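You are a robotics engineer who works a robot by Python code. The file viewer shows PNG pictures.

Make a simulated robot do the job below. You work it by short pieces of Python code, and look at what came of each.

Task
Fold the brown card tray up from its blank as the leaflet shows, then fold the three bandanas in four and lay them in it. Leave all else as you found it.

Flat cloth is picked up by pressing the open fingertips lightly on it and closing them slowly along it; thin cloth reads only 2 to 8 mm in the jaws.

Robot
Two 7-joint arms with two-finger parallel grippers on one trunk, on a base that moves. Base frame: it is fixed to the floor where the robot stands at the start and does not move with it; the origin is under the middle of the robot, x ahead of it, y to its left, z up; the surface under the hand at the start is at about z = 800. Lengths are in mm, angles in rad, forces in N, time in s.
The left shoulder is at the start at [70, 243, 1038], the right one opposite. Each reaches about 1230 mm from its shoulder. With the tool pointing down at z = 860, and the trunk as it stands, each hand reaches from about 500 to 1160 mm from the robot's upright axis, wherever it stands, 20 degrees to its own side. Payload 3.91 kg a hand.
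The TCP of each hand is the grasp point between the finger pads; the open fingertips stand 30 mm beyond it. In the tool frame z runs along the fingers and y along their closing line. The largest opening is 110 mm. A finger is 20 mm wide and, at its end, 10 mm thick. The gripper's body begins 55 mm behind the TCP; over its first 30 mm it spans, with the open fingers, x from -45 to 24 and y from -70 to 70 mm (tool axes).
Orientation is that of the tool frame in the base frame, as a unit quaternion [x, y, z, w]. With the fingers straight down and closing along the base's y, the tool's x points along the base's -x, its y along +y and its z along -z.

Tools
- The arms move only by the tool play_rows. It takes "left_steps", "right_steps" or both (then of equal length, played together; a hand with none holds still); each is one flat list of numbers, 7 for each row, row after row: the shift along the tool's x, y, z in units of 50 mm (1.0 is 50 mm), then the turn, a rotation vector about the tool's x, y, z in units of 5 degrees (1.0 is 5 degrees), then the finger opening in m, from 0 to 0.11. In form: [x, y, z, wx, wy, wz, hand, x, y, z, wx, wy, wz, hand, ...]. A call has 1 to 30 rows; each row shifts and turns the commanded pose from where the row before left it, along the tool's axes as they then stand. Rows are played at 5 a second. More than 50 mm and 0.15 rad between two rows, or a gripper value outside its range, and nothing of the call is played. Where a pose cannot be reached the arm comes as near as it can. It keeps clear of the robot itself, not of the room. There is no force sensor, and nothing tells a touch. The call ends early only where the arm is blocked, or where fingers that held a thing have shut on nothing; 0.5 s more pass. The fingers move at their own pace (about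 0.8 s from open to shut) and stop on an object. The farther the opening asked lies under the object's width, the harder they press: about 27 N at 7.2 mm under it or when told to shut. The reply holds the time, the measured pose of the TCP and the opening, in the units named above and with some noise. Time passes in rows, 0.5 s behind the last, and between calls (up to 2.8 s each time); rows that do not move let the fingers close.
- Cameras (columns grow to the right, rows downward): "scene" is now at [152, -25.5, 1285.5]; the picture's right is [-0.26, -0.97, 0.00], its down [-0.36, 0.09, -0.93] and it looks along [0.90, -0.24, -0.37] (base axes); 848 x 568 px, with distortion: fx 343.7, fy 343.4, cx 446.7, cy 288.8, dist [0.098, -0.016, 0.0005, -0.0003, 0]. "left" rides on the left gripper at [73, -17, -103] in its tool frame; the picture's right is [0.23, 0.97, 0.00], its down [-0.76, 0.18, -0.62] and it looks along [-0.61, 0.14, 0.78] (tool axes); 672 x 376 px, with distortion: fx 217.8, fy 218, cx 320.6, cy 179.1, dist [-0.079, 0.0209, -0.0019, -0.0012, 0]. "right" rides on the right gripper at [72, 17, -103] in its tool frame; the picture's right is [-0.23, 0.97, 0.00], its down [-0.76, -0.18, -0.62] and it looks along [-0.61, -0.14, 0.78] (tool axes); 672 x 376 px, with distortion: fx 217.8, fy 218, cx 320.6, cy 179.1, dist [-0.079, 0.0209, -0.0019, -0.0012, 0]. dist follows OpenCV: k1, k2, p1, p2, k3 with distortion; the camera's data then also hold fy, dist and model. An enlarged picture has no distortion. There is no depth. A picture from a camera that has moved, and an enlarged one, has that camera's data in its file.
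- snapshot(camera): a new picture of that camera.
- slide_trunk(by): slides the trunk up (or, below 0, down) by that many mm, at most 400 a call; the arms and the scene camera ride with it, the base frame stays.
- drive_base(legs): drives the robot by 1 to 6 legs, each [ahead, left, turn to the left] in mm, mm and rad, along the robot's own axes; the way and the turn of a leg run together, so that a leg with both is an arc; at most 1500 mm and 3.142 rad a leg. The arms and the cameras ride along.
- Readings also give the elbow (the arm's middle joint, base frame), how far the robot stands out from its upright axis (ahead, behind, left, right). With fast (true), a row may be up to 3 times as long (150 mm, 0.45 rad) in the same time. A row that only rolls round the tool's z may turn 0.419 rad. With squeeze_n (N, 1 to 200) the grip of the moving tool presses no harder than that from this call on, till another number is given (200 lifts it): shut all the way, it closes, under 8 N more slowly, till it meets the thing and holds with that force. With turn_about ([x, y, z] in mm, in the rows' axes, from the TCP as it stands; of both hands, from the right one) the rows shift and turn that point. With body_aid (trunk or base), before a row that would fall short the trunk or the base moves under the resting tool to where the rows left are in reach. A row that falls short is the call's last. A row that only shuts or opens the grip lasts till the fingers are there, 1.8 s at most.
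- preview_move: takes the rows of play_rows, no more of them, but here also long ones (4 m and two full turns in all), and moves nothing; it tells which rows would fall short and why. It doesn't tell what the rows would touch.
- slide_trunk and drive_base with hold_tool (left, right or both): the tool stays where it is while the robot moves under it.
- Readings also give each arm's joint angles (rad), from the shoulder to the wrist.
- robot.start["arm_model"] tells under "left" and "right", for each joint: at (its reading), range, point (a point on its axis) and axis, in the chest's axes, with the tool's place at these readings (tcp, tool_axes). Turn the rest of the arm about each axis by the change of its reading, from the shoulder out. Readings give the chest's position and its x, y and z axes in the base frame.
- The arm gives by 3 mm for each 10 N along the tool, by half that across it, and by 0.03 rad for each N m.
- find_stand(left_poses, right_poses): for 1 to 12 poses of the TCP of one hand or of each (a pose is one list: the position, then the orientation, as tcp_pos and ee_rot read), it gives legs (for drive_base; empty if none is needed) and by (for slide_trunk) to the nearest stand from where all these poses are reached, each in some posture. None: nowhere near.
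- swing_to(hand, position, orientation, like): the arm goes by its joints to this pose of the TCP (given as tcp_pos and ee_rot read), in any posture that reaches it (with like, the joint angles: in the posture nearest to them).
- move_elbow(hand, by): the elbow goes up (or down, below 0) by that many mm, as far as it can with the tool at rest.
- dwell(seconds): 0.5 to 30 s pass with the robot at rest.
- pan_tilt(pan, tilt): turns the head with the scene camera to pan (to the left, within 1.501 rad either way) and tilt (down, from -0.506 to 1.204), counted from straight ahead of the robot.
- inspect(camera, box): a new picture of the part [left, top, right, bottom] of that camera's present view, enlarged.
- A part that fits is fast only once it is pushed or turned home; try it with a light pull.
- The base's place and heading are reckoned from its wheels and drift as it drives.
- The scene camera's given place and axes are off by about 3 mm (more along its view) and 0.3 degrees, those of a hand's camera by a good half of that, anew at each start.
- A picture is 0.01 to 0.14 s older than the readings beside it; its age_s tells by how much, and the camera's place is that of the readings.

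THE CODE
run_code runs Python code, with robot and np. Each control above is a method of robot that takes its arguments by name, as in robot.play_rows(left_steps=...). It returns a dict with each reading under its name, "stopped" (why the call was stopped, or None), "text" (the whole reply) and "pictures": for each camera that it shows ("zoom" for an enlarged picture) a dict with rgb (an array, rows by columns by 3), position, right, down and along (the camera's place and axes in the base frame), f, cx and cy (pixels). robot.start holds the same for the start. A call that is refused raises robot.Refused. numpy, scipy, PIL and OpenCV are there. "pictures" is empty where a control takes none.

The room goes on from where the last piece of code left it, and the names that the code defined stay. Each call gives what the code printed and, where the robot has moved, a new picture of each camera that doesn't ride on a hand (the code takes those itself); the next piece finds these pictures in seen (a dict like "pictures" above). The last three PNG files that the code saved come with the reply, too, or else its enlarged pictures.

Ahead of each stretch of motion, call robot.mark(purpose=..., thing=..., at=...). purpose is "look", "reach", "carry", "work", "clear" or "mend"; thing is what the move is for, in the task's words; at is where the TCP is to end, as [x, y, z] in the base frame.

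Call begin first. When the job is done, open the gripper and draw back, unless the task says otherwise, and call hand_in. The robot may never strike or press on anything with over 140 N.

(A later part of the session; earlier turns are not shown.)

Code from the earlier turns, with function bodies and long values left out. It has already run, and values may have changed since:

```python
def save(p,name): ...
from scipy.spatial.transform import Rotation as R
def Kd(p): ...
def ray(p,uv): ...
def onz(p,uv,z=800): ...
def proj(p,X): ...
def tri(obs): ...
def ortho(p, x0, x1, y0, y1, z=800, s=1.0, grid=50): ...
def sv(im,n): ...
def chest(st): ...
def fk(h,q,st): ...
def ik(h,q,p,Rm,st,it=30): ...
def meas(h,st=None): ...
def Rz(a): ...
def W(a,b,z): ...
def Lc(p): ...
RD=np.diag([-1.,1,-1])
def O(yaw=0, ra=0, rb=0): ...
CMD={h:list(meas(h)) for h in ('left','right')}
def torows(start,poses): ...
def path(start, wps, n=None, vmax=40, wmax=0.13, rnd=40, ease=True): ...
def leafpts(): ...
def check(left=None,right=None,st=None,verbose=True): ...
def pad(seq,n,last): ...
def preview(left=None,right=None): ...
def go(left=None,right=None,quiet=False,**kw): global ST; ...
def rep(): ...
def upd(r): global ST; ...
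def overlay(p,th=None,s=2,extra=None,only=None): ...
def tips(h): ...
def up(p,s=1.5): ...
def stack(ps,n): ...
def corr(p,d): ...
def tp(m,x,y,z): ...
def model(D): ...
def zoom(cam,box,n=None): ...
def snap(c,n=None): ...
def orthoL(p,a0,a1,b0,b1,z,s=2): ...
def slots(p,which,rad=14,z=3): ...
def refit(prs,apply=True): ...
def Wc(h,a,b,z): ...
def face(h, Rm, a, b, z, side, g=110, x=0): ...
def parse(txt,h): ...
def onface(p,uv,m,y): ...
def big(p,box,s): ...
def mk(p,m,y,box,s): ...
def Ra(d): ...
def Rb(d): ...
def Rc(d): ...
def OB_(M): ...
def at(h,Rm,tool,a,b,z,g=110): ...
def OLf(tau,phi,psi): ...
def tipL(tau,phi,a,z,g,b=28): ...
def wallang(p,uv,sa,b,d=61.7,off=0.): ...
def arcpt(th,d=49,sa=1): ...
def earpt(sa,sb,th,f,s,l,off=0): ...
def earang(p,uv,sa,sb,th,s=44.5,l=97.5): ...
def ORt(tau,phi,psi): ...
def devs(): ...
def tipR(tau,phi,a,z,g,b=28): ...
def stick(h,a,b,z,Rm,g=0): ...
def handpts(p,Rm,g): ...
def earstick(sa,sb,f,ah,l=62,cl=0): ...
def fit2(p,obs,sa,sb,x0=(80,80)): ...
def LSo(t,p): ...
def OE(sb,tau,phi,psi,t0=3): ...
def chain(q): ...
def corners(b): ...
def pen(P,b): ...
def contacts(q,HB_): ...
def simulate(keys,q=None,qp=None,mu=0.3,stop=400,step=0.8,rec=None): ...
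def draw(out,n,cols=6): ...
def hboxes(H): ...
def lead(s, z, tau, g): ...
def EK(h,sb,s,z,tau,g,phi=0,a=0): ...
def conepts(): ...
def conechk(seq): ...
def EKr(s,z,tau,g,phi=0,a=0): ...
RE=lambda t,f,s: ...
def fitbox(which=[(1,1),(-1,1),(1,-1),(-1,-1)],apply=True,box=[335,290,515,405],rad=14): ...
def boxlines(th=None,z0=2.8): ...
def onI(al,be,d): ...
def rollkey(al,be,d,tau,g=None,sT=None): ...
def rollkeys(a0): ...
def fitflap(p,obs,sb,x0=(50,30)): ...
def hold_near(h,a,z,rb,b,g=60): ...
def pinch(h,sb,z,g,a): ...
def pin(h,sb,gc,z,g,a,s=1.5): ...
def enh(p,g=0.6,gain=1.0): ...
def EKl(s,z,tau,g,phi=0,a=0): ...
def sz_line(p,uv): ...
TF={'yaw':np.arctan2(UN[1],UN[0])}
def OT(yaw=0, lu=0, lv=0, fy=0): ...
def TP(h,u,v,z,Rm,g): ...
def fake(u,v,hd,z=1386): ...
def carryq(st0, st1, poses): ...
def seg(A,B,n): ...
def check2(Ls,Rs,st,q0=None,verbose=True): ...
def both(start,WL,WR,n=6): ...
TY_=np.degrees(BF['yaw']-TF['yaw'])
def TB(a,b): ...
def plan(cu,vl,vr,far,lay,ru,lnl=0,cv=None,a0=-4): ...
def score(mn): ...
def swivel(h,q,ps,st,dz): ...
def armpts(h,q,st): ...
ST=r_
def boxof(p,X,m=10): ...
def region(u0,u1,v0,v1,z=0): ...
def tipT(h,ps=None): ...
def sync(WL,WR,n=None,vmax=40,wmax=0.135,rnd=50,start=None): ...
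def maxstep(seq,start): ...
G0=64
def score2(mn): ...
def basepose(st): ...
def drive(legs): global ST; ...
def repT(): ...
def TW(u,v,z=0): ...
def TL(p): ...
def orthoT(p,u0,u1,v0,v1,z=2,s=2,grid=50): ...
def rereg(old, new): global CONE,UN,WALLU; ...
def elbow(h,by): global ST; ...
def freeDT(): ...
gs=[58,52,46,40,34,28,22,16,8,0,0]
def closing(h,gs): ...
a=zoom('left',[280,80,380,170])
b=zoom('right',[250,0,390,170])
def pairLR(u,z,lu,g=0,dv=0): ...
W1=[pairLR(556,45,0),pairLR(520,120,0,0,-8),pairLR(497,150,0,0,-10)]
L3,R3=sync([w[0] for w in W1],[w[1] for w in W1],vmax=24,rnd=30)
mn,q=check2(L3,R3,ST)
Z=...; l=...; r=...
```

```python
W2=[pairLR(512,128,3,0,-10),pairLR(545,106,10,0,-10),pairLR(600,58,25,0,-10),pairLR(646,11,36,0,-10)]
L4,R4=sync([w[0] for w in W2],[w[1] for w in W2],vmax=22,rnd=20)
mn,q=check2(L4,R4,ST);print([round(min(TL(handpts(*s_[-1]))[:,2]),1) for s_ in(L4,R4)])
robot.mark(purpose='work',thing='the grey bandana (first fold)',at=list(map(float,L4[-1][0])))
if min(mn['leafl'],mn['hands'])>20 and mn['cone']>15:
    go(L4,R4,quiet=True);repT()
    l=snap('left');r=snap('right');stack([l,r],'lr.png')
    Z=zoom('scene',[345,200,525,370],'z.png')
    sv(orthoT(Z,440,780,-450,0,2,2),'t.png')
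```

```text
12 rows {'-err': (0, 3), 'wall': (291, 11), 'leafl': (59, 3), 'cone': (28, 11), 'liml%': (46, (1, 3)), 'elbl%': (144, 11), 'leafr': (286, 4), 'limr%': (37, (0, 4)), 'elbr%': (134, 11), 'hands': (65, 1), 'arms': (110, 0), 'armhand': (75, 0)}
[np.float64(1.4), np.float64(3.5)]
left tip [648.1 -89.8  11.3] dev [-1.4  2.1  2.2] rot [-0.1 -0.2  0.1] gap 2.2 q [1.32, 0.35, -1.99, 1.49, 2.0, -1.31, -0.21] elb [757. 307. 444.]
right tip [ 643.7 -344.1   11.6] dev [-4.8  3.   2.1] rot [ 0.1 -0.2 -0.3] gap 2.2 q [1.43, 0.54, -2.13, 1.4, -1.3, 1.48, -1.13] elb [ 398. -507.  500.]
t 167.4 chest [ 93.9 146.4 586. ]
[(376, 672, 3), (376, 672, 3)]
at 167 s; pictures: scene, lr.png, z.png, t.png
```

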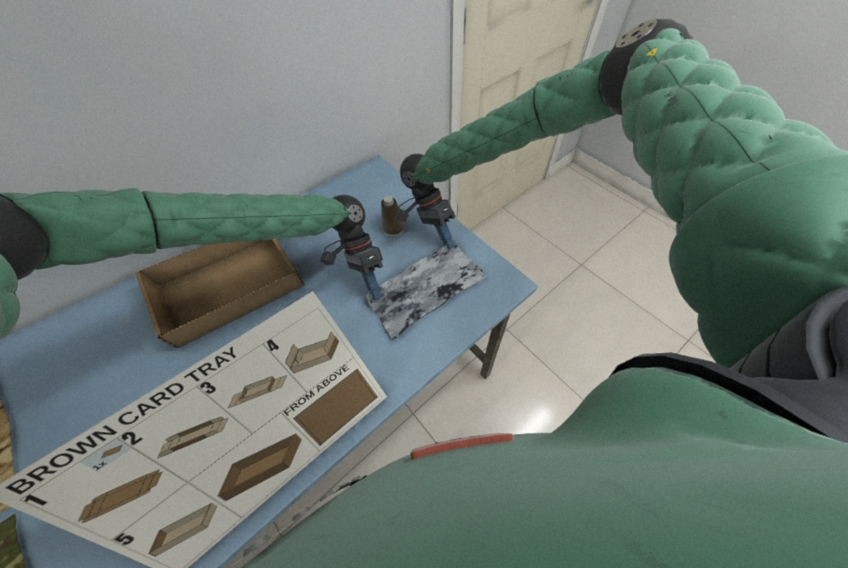

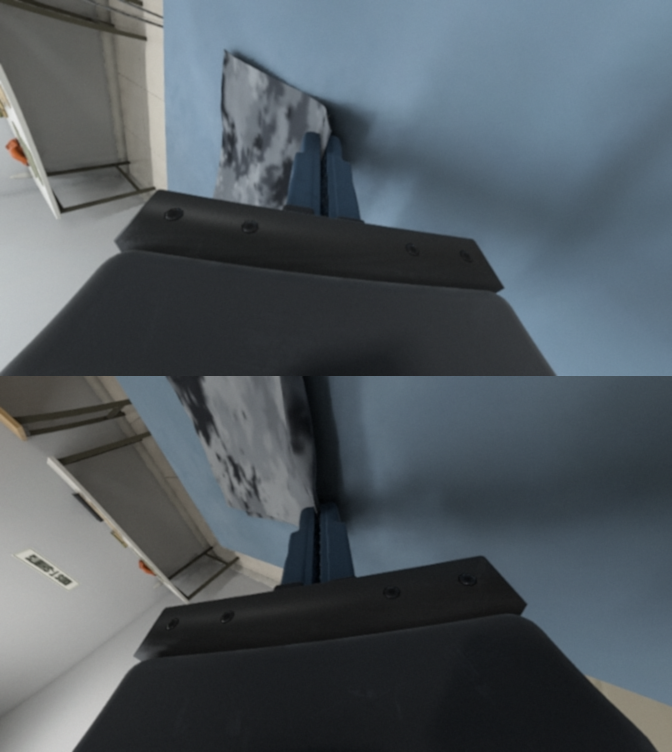

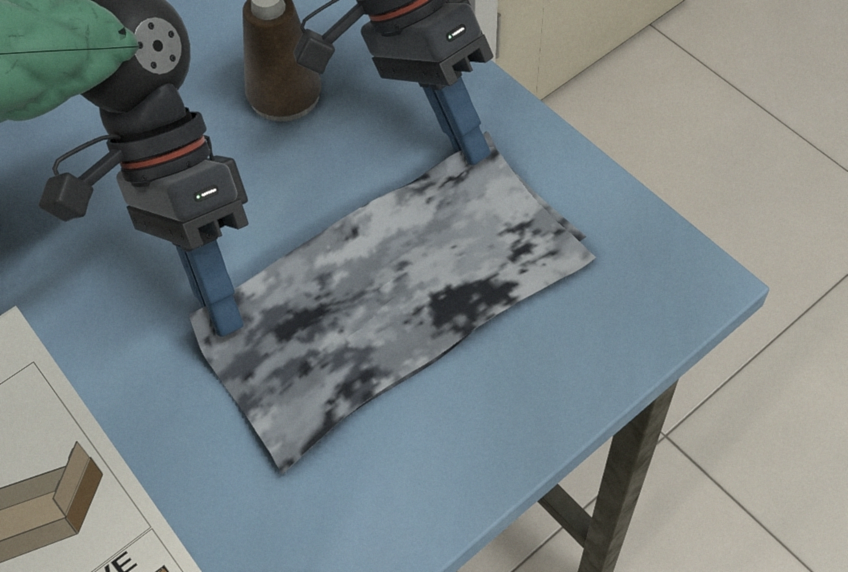

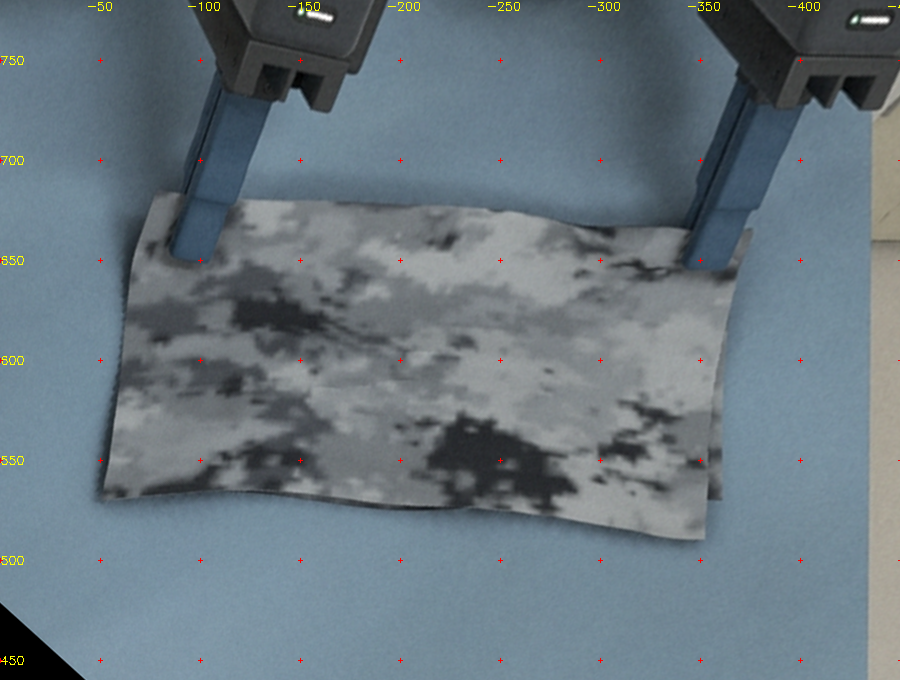

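```python
rel=[pairLR(647,16,36,14,-10),pairLR(653,23,36,24,-10),pairLR(663,38,33,30,-10)]
WL=[TP('left',685,-105,85,OT(-110,20,-8),44),TP('left',700,-180,90,OT(-160,13,0),G0),TP('left',690,-210,60,OT(-181,12,0),G0)]
WR=[TP('right',630,-345,90,OT(-80,12,0),44),TP('right',520,-290,90,OT(-35,-8,0),G0),TP('right',515,-210,60,OT(-1,-12,0),G0)]
a,b=sync(WL,WR,start=rel[-1],vmax=35,rnd=30)
L5=[w[0] for w in rel]+a;R5=[w[1] for w in rel]+b
print(maxstep(L5,CMD['left']),maxstep(R5,CMD['right']))
mn,q=check2(L5,R5,ST);print([round(min(TL(handpts(*p))[:,2]),1) for p in L5[:4]])
preview(L5,R5)
```

```text
(np.float64(18.117349059620675), 0.11554927017098267) (np.float64(21.48784870002147), 0.12849520386988172)
19 rows {'-err': (0, 18), 'wall': (284, 1), 'leafl': (139, 0), 'cone': (27, 1), 'liml%': (58, (2, 3)), 'elbl%': (145, 1), 'leafr': (183, 18), 'limr%': (26, (18, 3)), 'elbr%': (135, 1), 'hands': (60, 4), 'arms': (110, 3), 'armhand': (75, 4)}
[np.float64(2.3), np.float64(6.4), np.float64(20.7), np.float64(27.6)]
every row is in reach
at 167 s; pictures: scene
```

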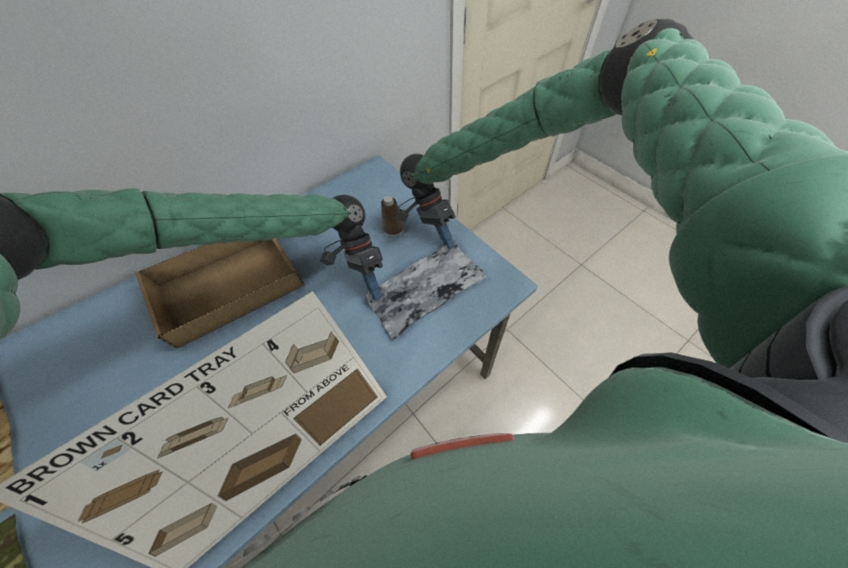

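```python
rel=[pairLR(647,15,36,12,-10),pairLR(647,15,36,16,-10),pairLR(653,22,36,24,-10),pairLR(663,38,33,30,-10)]
L5=[w[0] for w in rel]+a[:5];R5=[w[1] for w in rel]+b[:5]
robot.mark(purpose='clear',thing='the grey bandana',at=list(map(float,L5[-1][0])))
go(L5,R5,quiet=True);repT()
l=snap('left');r=snap('right');stack([l,r],'lr.png')
Z=zoom('scene',[345,210,515,360],'z.png')
sv(orthoT(Z,440,780,-450,0,3,2),'t.png')
```

```text
left tip [ 686.9 -114.1   85.7] dev [-1.7  2.1  2.1] rot [-0.  -0.1 -0.2] gap 47.2 q [1.45, 0.38, -1.96, 1.65, 1.76, -1.25, -0.46] elb [772. 318. 511.]
right tip [ 609.  -335.3   89.9] dev [-4.7  3.   1.7] rot [ 0.1 -0.1 -0.3] gap 48.2 q [1.58, 0.8, -2.13, 1.87, -1.67, 1.16, -1.19] elb [ 289. -585.  572.]
t 170.2 chest [ 92.9 146.1 586.7]
[(376, 672, 3), (376, 672, 3)]
at 170 s; pictures: scene, lr.png, z.png, t.png
```

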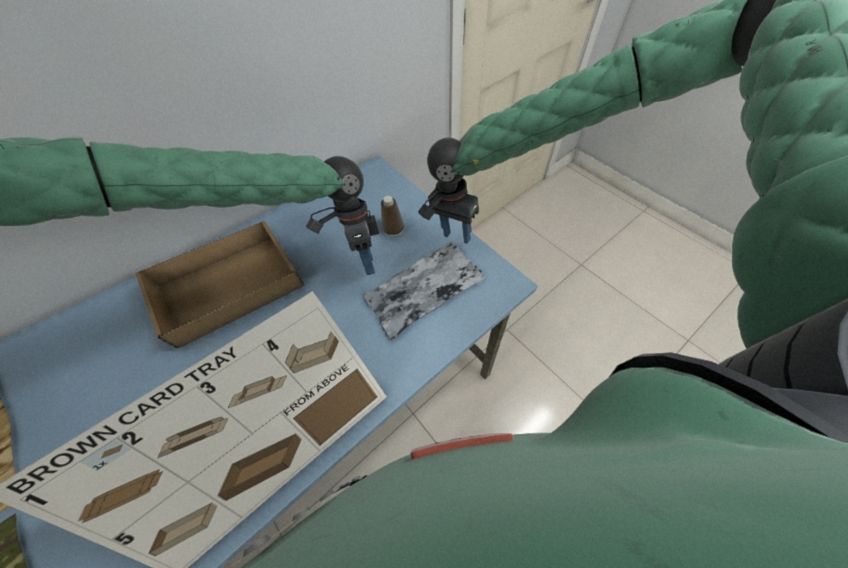

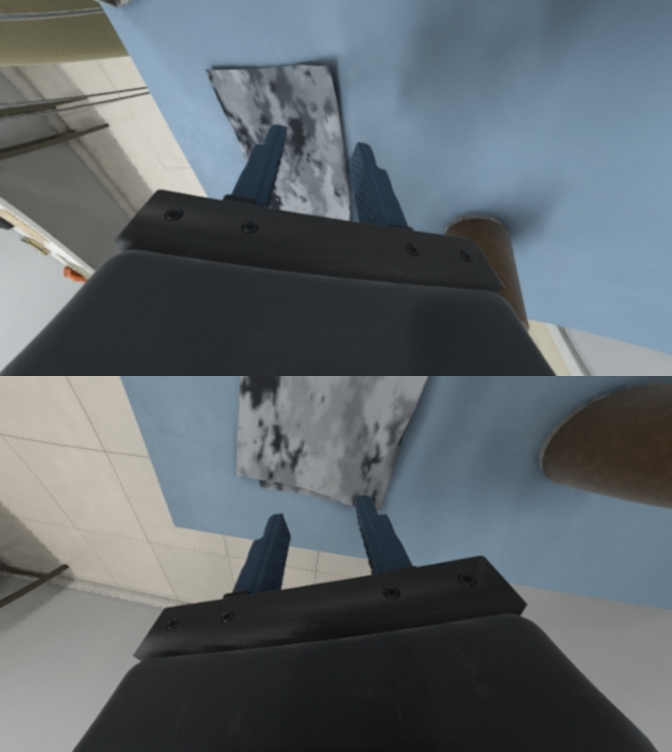

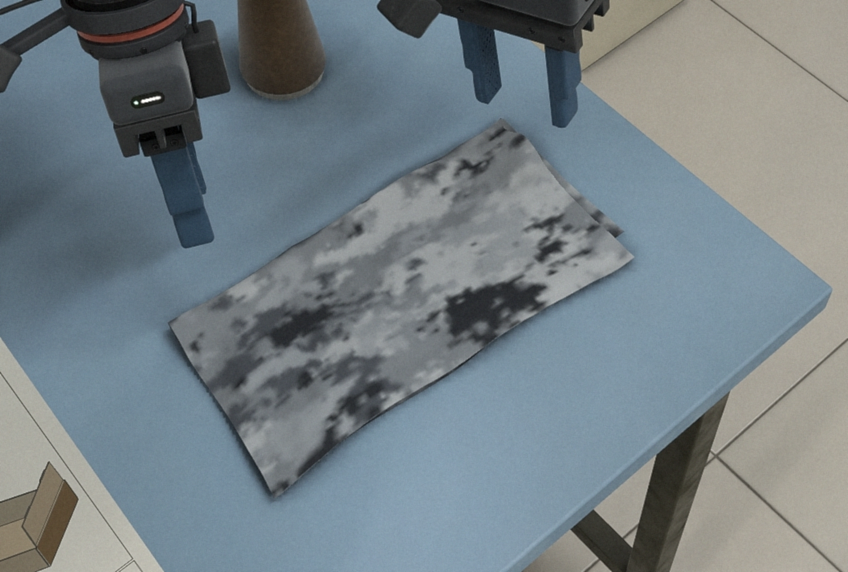

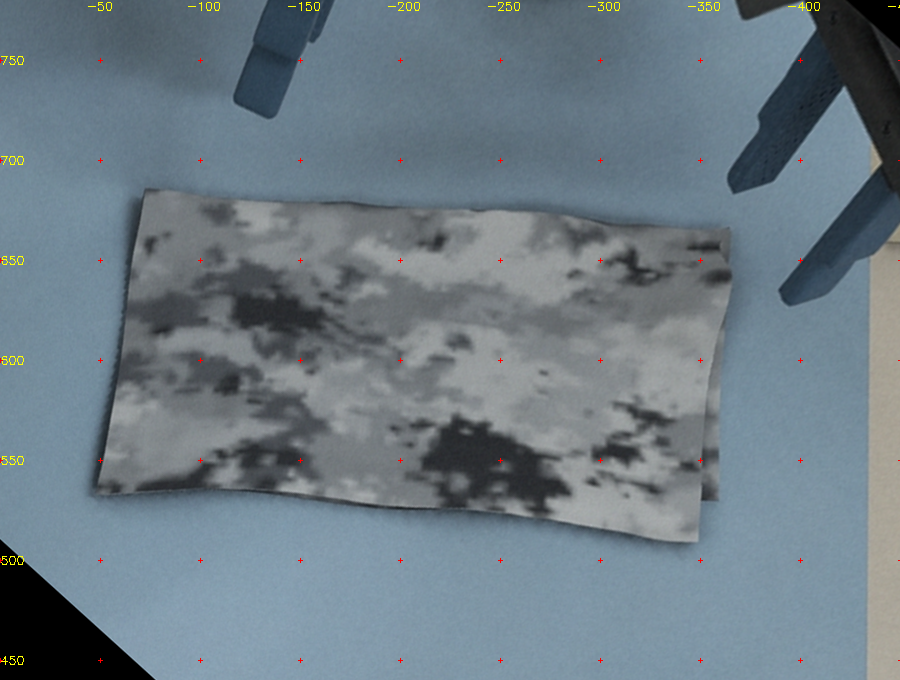

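```python
def pairFA(c,fy,z,lv,g,sep,far='left',ln=10,dz=(0,0)):
    d=Rz(np.radians(fy))[:2,0]*sep/2;o={}
    for h in('left','right'):
        s_=1 if h==far else -1
        o[h]=TP(h,*(np.array(c,float)+s_*d),z+dz[s_<0],OT(-179.9 if s_>0 else 0,s_*ln,lv,fy),g)
    return o['left'],o['right']
C2=(601,-209);FY=-4.5;SEP=106
h1=pairFA(C2,FY,62,0,G0,160,ln=11);h2=pairFA(C2,FY,24,0,G0,112)
WL=[TP('left',700,-185,88,OT(-160,13,0),G0),h1[0],h2[0]]
WR=[TP('right',525,-280,88,OT(-35,-8,0),G0),h1[1],h2[1]]
L5,R5=sync(WL,WR,vmax=35,rnd=25)
dn=[pairFA(C2,FY,z,0,G0,SEP) for z in(12,5,0.6)]
L5+=[w[0] for w in dn];R5+=[w[1] for w in dn]
print(maxstep(L5,CMD['left']),maxstep(R5,CMD['right']))
mn,q=check2(L5,R5,ST);preview(L5,R5)
```

```text
(np.float64(22.5799446072036), 0.1321270478734273) (np.float64(22.431096671551458), 0.1334172654644478)
15 rows {'-err': (0, 14), 'wall': (304, 5), 'leafl': (101, 14), 'cone': (35, 13), 'liml%': (60, (14, 3)), 'elbl%': (149, 14), 'leafr': (174, 9), 'limr%': (27, (14, 3)), 'elbr%': (187, 0), 'hands': (19, 12), 'arms': (79, 12), 'armhand': (66, 14)}
every row is in reach
at 170 s; pictures: scene
```

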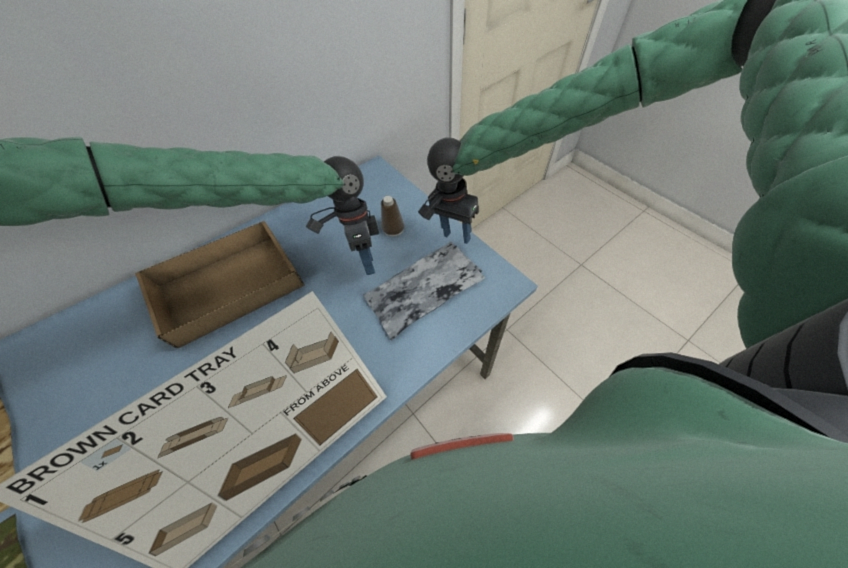

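```python
robot.mark(purpose='reach',thing='the grey bandana (second fold)',at=list(map(float,L5[-1][0])))
go(L5,R5,quiet=True);repT()
l=snap('left');r=snap('right');stack([l,r],'lr.png')
Z=zoom('scene',[345,190,515,360],'z.png')
```

```text
left tip [ 653.9 -212.7    2.9] dev [-1.5  2.3  4.2] rot [-0.1 -0.2 -0.1] gap 62.4 q [1.34, 0.21, -1.97, 1.52, 1.52, -1.1, -1.51] elb [747. 233. 451.]
right tip [ 548.8 -204.7    3.6] dev [-3.9  3.2  4.5] rot [ 0.1 -0.2 -0.1] gap 62.6 q [1.4, 0.74, -2.17, 2.1, -2.32, 0.99, -1.8] elb [ 303. -570.  493.]
t 173.7 chest [ 90.5 146.6 586.7]
[(376, 672, 3), (376, 672, 3)]
at 174 s; pictures: scene, lr.png, z.png
```

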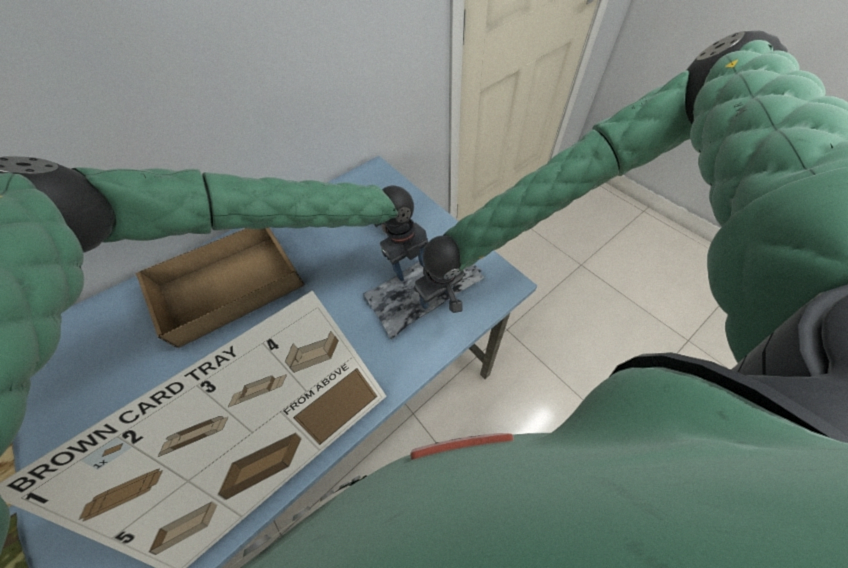

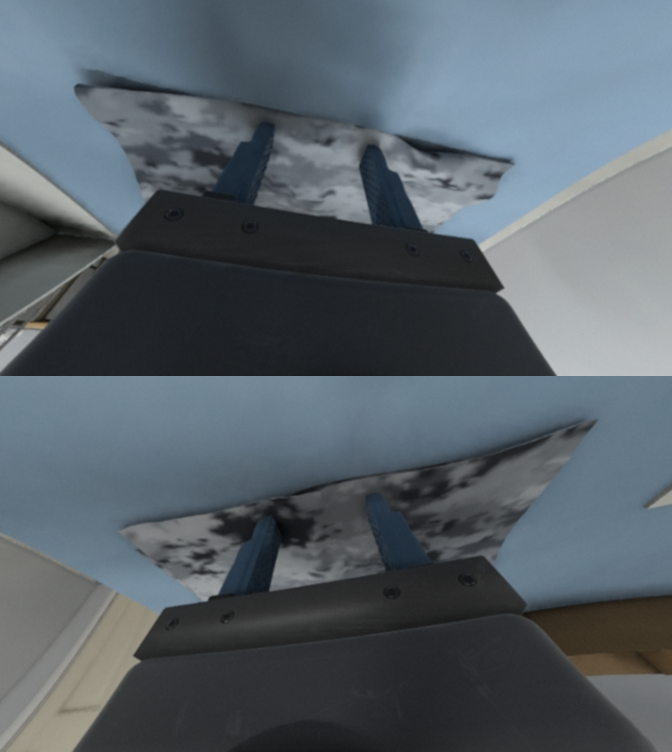

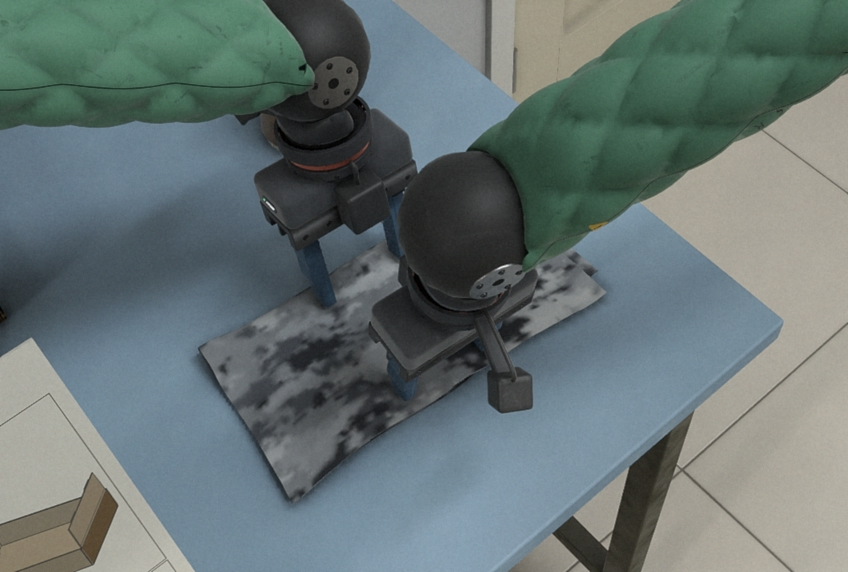

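```python
def closing2(h,gs,dz): return [(CMD[h][0]+[0,0,dz],CMD[h][1].copy(),g/1000) for g in gs]
gs=[G0,58,52,46,40,34,28,22,16,8,0,0]
robot.mark(purpose='work',thing='the grey bandana (second fold)',at=list(map(float,CMD['left'][0])))
go(closing2('left',gs,-1.5),closing2('right',gs,-1.0),quiet=True);repT()
l=snap('left');r=snap('right');stack([l,r],'lr.png')
Z=zoom('scene',[345,210,515,360],'z.png')
a=zoom('left',[270,70,390,170]);b=zoom('right',[260,70,380,170])
sv(np.hstack([enh(a,.8),enh(b,.8)]),'z2.png')
```

```text
left tip [ 654.2 -213.2    2.9] dev [-1.2  2.   5.7] rot [-0.3 -0.3 -0.1] gap 5.8 q [1.34, 0.21, -1.97, 1.52, 1.52, -1.1, -1.51] elb [747. 233. 451.]
right tip [ 549.4 -204.3    3.6] dev [-3.3  3.6  5.5] rot [ 0.1 -0.2 -0.1] gap 11.4 q [1.4, 0.74, -2.17, 2.1, -2.32, 0.99, -1.8] elb [ 303. -570.  493.]
t 181.2 chest [ 90.3 146.6 586.5]
[(376, 672, 3), (376, 672, 3)]
at 181 s; pictures: scene, lr.png, z.png, z2.png
```

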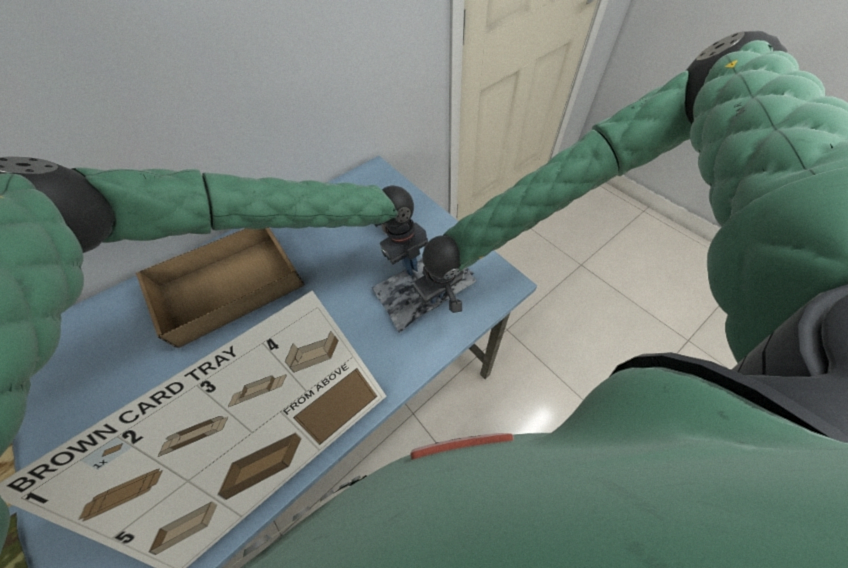

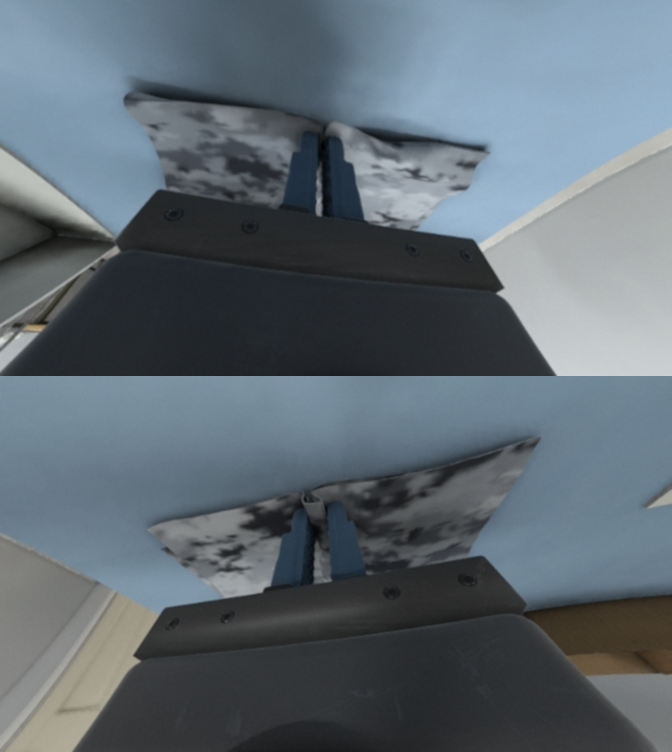

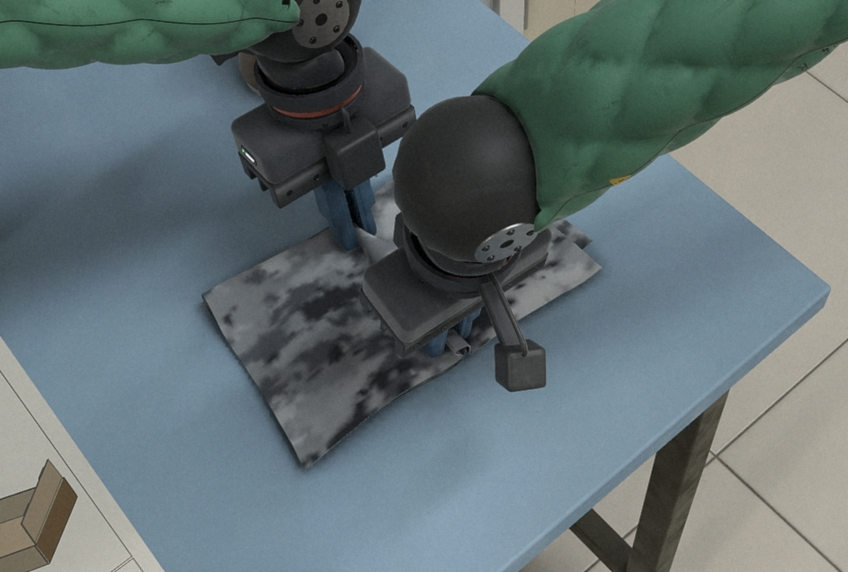

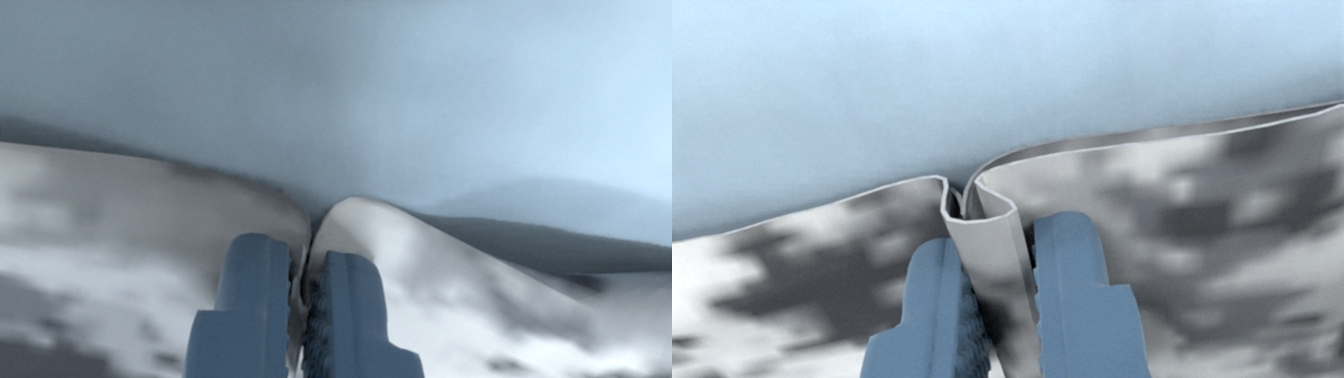

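```python
W3=[pairFA(C2,FY,z,0,0,SEP) for z in(6,16,30,44,52)]
L6=[w[0] for w in W3];R6=[w[1] for w in W3]
robot.mark(purpose='work',thing='the grey bandana (second fold)',at=list(map(float,L6[-1][0])))
go(L6,R6,quiet=True);repT()
l=snap('left');r=snap('right');stack([l,r],'lr.png')
Z=zoom('scene',[345,210,515,360],'z.png')
a=zoom('left',[250,50,410,170]);b=zoom('right',[240,50,400,170])
sv(np.hstack([enh(a,.8),enh(b,.8)]),'z2.png')
```

```text
left tip [ 653.5 -212.8   52.5] dev [-1.9  2.3  2.4] rot [-0.2 -0.3 -0.2] gap 2.6 q [1.4, 0.24, -1.95, 1.59, 1.55, -1.14, -1.48] elb [756. 242. 482.]
right tip [ 548.2 -205.7   52. ] dev [-4.5  2.2  1.5] rot [ 0.1 -0.1 -0.1] gap 11.4 q [1.47, 0.77, -2.17, 2.17, -2.25, 1.03, -1.81] elb [ 295. -578.  524.]
t 182.6 chest [ 91.6 145.6 586.2]
[(376, 672, 3), (376, 672, 3)]
at 183 s; pictures: scene, lr.png, z.png, z2.png
```

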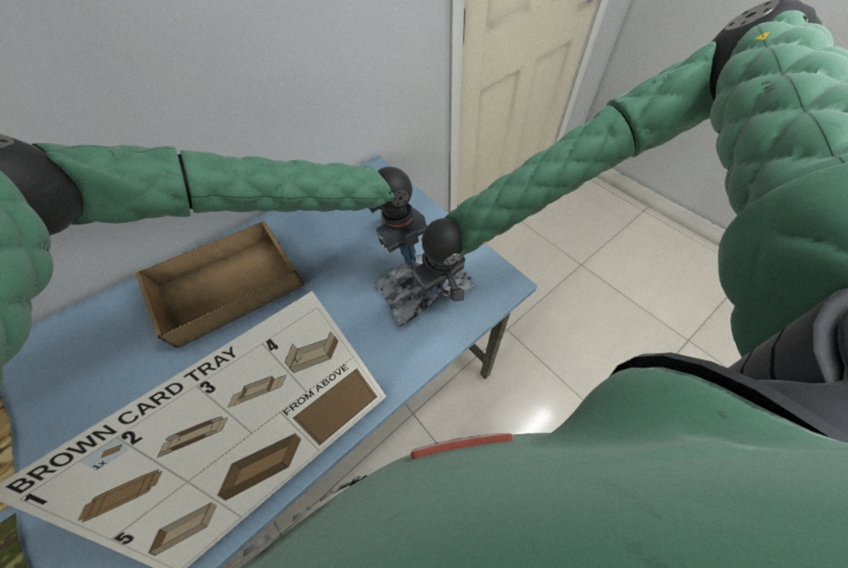

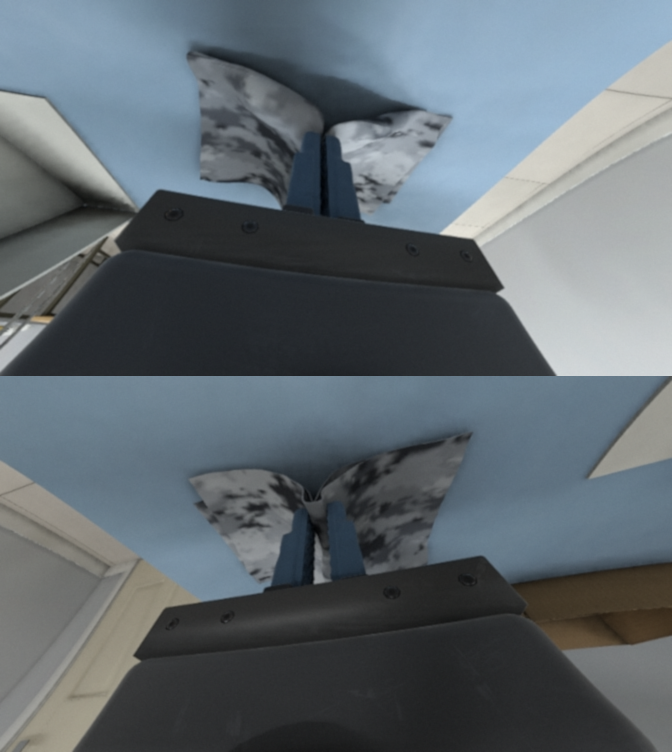

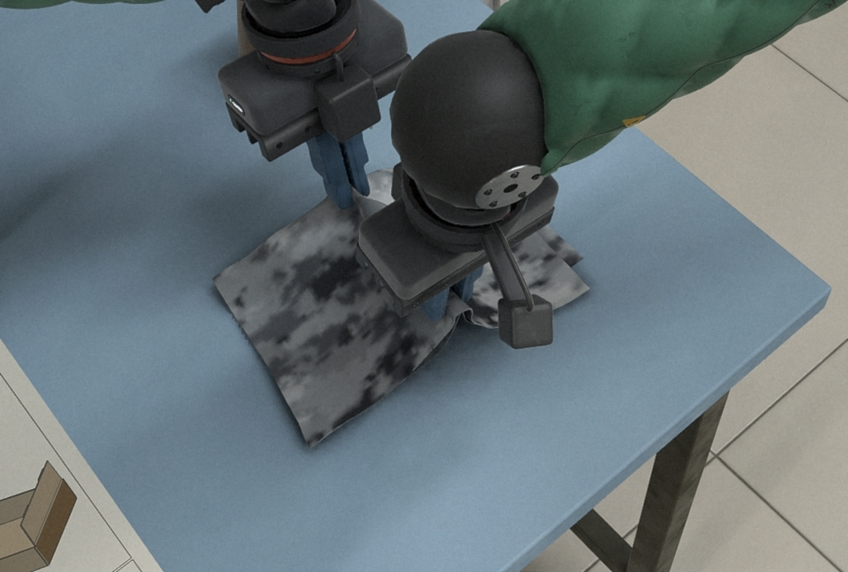

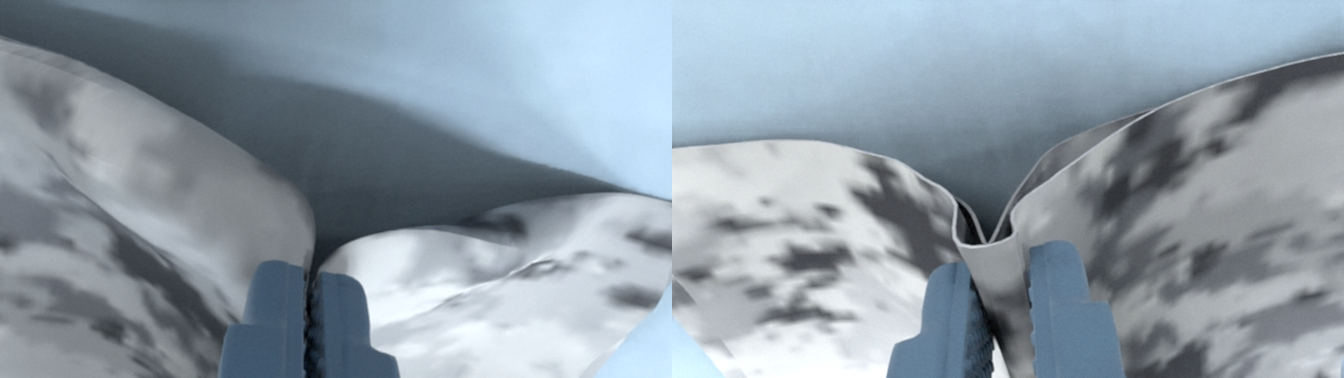

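```python
def densehand(p,Rm,g):
    g=g*1000;L=[]
    for s in(-1,1):
        for z in np.arange(-55,30.1,5):
            for x in(-10,10):
                for y in (g/2,g/2+(10 if z>10 else 15)):L.append((x,s*y,z))
    for x in np.linspace(-45,24,6):
        for y in np.linspace(-70,70,29):L.append((x,y,-55))
        for z in np.arange(-115,-55,5):
            for y in(-70,70):L.append((x,y,z))
    return np.vstack([np.array(L)@Rm.T+p,handpts(p,Rm,g/1000)])
def traychk(seq):
    out=[]
    for ps in seq:
        P_=np.array([Lc(x) for x in densehand(*ps)]);a,b,z=np.abs(P_[:,0]),np.abs(P_[:,1]),P_[:,2]
        d1=np.sqrt(np.maximum(np.maximum(100.7-a,a-103.7),0)**2+np.maximum(b-149,0)**2+np.maximum(z-64,0)**2)
        d2=np.sqrt(np.maximum(np.maximum(139-b,b-149.5),0)**2+np.maximum(a-104,0)**2+np.maximum(z-67,0)**2)
        out.append(min(d1.min(),d2.min()))
    return np.round(out)
def trayplan(lay,bt,zt,far='left',sep=SEP,a0=0,tau=33,H=122):
    f=lambda b,z,lv,g=0:pairFA(TB(a0,lay*b),TY_,z,lay*lv,g,sep,far)
    top=H+zt-11
    way=[f(bt-136,top+40,0),f(bt-132,top+8,2),f(bt-100,top-18,9),f(bt-46,zt+47,23),f(bt,zt,tau)]
    rel=[f(bt+1,zt+4,tau,14),f(bt+1,zt+4,tau,18),f(bt+6,zt+12,tau,24),f(bt+13,zt+30,tau-4,30),f(bt+18,zt+60,tau-11,36)]
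    return f,way,rel
for lay in(1,-1):
    f,way,rel=trayplan(lay,8,15)
    car=[pairFA(C2,FY,120,0,0,SEP),pairFA((650,-180),FY,200,0,0,SEP),f(-185 if lay>0 else 0,222,0),f(-132,212,0)]
    La,Ra_=sync([w[0] for w in car],[w[1] for w in car],vmax=32,rnd=50)
    Lb,Rb_=sync([w[0] for w in way],[w[1] for w in way],vmax=22,rnd=20,start=car[-1])
    mn,q=check2(La,Ra_,ST);mn,q=check2(Lb+[w[0] for w in rel],Rb_+[w[1] for w in rel],ST,q)
    print(traychk(Lb+[w[0] for w in rel]),traychk(Rb_+[w[1] for w in rel]))
```

```text
18 rows {'-err': (0, 7), 'wall': (46, 17), 'leafl': (131, 0), 'cone': (62, 0), 'liml%': (63, (15, 6)), 'elbl%': (134, 15), 'leafr': (102, 10), 'limr%': (30, (3, 4)), 'elbr%': (153, 17), 'hands': (19, 6), 'arms': (54, 17), 'armhand': (51, 17)}
19 rows {'-err': (-13, 13), 'wall': (25, 17), 'leafl': (139, 13), 'cone': (263, 3), 'liml%': (22, (13, 7)), 'elbl%': (124, 13), 'leafr': (64, 15), 'limr%': (0, (12, 2)), 'elbr%': (86, 13), 'hands': (14, 14), 'arms': (26, 16), 'armhand': (3, 16)}
[131. 109.  88.  68.  56.  52.  46.  39.  36.  33.  21.  11.   9.   7.   8.   8.  10.  18.  36.] [131. 110.  89.  69.  56.  52.  51.  45.  43.  40.  25.  17.  15.  11.  13.  13.  13.  23.  42.]
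25 rows {'-err': (0, 7), 'wall': (18, 24), 'leafl': (131, 0), 'cone': (62, 0), 'liml%': (61, (24, 7)), 'elbl%': (148, 20), 'leafr': (54, 11), 'limr%': (11, (24, 2)), 'elbr%': (117, 24), 'hands': (19, 6), 'arms': (27, 24), 'armhand': (24, 24)}
19 rows {'-err': (0, 14), 'wall': (18, 0), 'leafl': (185, 13), 'cone': (246, 16), 'liml%': (45, (13, 3)), 'elbl%': (111, 13), 'leafr': (116, 9), 'limr%': (10, (1, 2)), 'elbr%': (114, 3), 'hands': (14, 13), 'arms': (28, 0), 'armhand': (24, 1)}
[131. 109.  88.  69.  57.  54.  46.  39.  36.  33.  21.  11.   8.   7.   8.   8.   9.  18.  36.] [131. 110.  89.  69.  58.  55.  51.  45.  43.  40.  25.  17.  15.   7.   8.   8.   9.  18.  42.]
at 183 s; pictures: none, as the robot has not moved
```

```python
def pairFA(c,fy,z,lv,g,sep,far='left',ln=10,dz=(0,0),dl=0):
    d=Rz(np.radians(fy))[:2,0]*sep/2;o={}
    for h in('left','right'):
        s_=1 if h==far else -1
        Rm=Rz(TF['yaw']+np.radians(fy))@R.from_rotvec(np.radians([-lv,0,0])).as_matrix()@R.from_rotvec(np.radians([0,s_*ln+dl,0])).as_matrix()@Rz(np.radians(-179.9 if s_>0 else 0))@RD
        o[h]=TP(h,*(np.array(c,float)+s_*d),z+dz[s_<0],Rm,g)
    return o['left'],o['right']
def trayplan(lay,bt,zt,far='left',sep=SEP,a0=0,tau=33,H=122,dl=-4):
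    f=lambda b,z,lv,g=0:pairFA(TB(a0,lay*b),TY_,z,lay*lv,g,sep,far,dl=dl)
    top=H+zt-11
    way=[f(bt-133,top+40,0),f(bt-128,top+6,2),f(bt-98,top-19,9),f(bt-46,zt+47,23),f(bt,zt,tau)]
    rel=[f(bt+1,zt+4,tau,14),f(bt+1,zt+4,tau,18),f(bt+6,zt+12,tau,24),f(bt+13,zt+30,tau-4,30),f(bt+18,zt+60,tau-11,36)]
    return f,way,rel
f,way,rel=trayplan(-1,8,15)
car=[pairFA(C2,FY,130,0,0,SEP),pairFA((690,-165),FY,205,0,0,SEP),f(20,218,0),f(-105,212,0)]
La,Ra_=sync([w[0] for w in car],[w[1] for w in car],vmax=32,rnd=60)
Lb,Rb_=sync([w[0] for w in way],[w[1] for w in way],vmax=22,rnd=20,start=car[-1])
mn,q=check2(La,Ra_,ST);mn2,q=check2(Lb+[w[0] for w in rel],Rb_+[w[1] for w in rel],ST,q)
print(traychk(Lb+[w[0] for w in rel]),traychk(Rb_+[w[1] for w in rel]))
print([tipT('right',p).round().tolist() for p in Ra_])
preview(La,Ra_)
if min(mn['leafl'],mn['leafr'],mn['cone'],mn['wall'])>25:
    robot.mark(purpose='carry',thing='the grey bandana',at=list(map(float,La[-1][0])))
    go(La,Ra_,quiet=True);repT()
    l=snap('left');r=snap('right');stack([l,r],'lr.png')
    Z=zoom('scene',[60,140,330,380],'z.png')
```

```text
24 rows {'-err': (0, 5), 'wall': (31, 23), 'leafl': (131, 0), 'cone': (62, 0), 'liml%': (63, (0, 3)), 'elbl%': (152, 19), 'leafr': (63, 11), 'limr%': (16, (23, 2)), 'elbr%': (127, 23), 'hands': (18, 5), 'arms': (36, 23), 'armhand': (34, 23)}
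20 rows {'-err': (0, 15), 'wall': (30, 2), 'leafl': (189, 14), 'cone': (252, 17), 'liml%': (45, (14, 3)), 'elbl%': (116, 14), 'leafr': (108, 10), 'limr%': (12, (2, 2)), 'elbr%': (119, 3), 'hands': (20, 0), 'arms': (36, 1), 'armhand': (32, 2)}
[135. 115.  96.  77.  62.  56.  51.  43.  38.  36.  34.  22.  13.  12.   9.  10.  10.  11.  21.  36.] [134. 114.  95.  76.  61.  56.  55.  48.  44.  40.  33.  16.   7.   4.   1.   3.   3.   5.  15.  40.]
[[553.0, -208.0, 66.0], [554.0, -207.0, 97.0], [562.0, -203.0, 125.0], [578.0, -196.0, 148.0], [599.0, -185.0, 167.0], [621.0, -173.0, 185.0], [643.0, -157.0, 198.0], [663.0, -135.0, 204.0], [683.0, -111.0, 206.0], [703.0, -86.0, 207.0], [722.0, -61.0, 208.0], [742.0, -36.0, 209.0], [761.0, -11.0, 210.0], [781.0, 14.0, 211.0], [801.0, 39.0, 212.0], [820.0, 64.0, 213.0], [840.0, 89.0, 214.0], [858.0, 115.0, 215.0], [873.0, 141.0, 216.0], [882.0, 171.0, 215.0], [887.0, 202.0, 214.0], [890.0, 233.0, 212.0], [893.0, 255.0, 211.0], [894.0, 266.0, 210.0]]
every row is in reach
left tip [994.6 257.7 212.6] dev [-1.9  2.1  2.5] rot [-0.2 -0.4 -0.1] gap 2.6 q [1.62, 0.98, -1.92, 1.58, 1.67, -1.32, -2.29] elb [703. 628. 591.]
right tip [891.7 267.7 211.7] dev [-2.2  1.9  1.2] rot [-0.1  0.  -0.2] gap 11.2 q [1.55, -0.22, -1.85, 1.32, -1.78, 1.23, -1.81] elb [ 593. -152.  566.]
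t 188.6 chest [ 96.5 155.7 585.7]
[(376, 672, 3), (376, 672, 3)]
at 189 s; pictures: scene, lr.png, z.png
```

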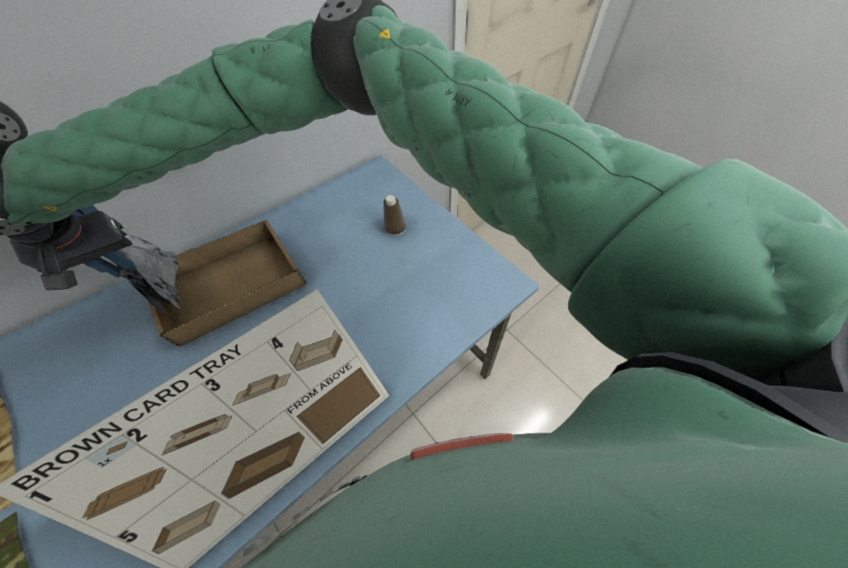

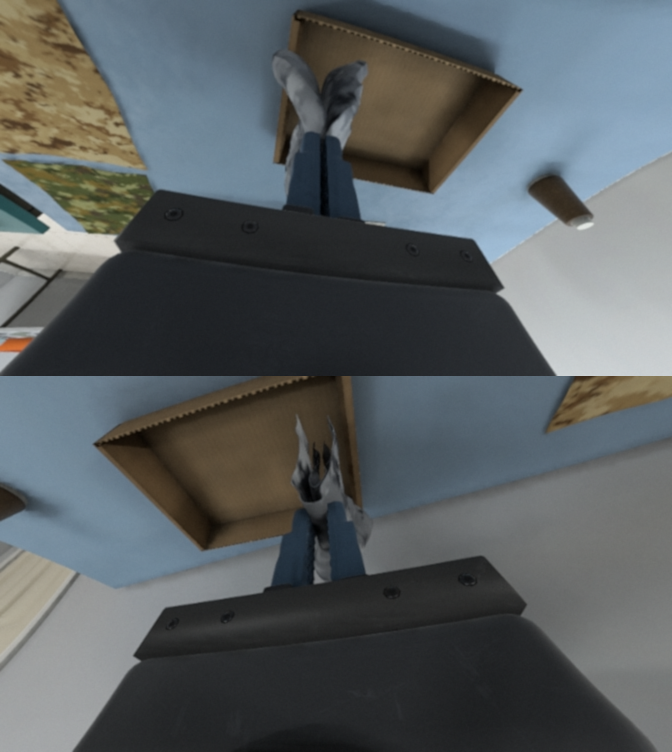

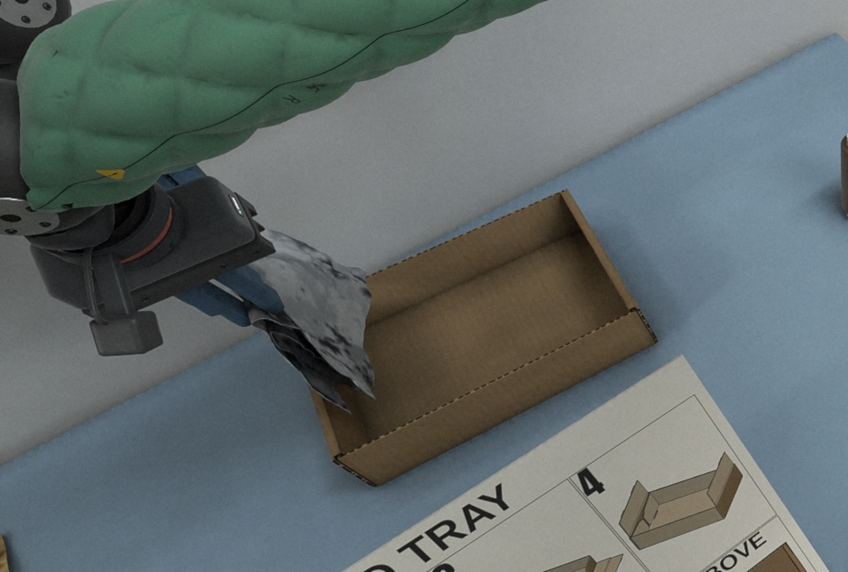

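```python
a=zoom('left',[240,30,400,150]);b=zoom('right',[250,20,410,170]);c_=zoom('scene',[110,215,210,320])
sv(np.vstack([np.hstack([enh(a,.8),enh(b,.8)])]),'z2.png');sv(enh(c_,.8),'z3.png')
```

```text
at 189 s; pictures: z2.png, z3.png
```

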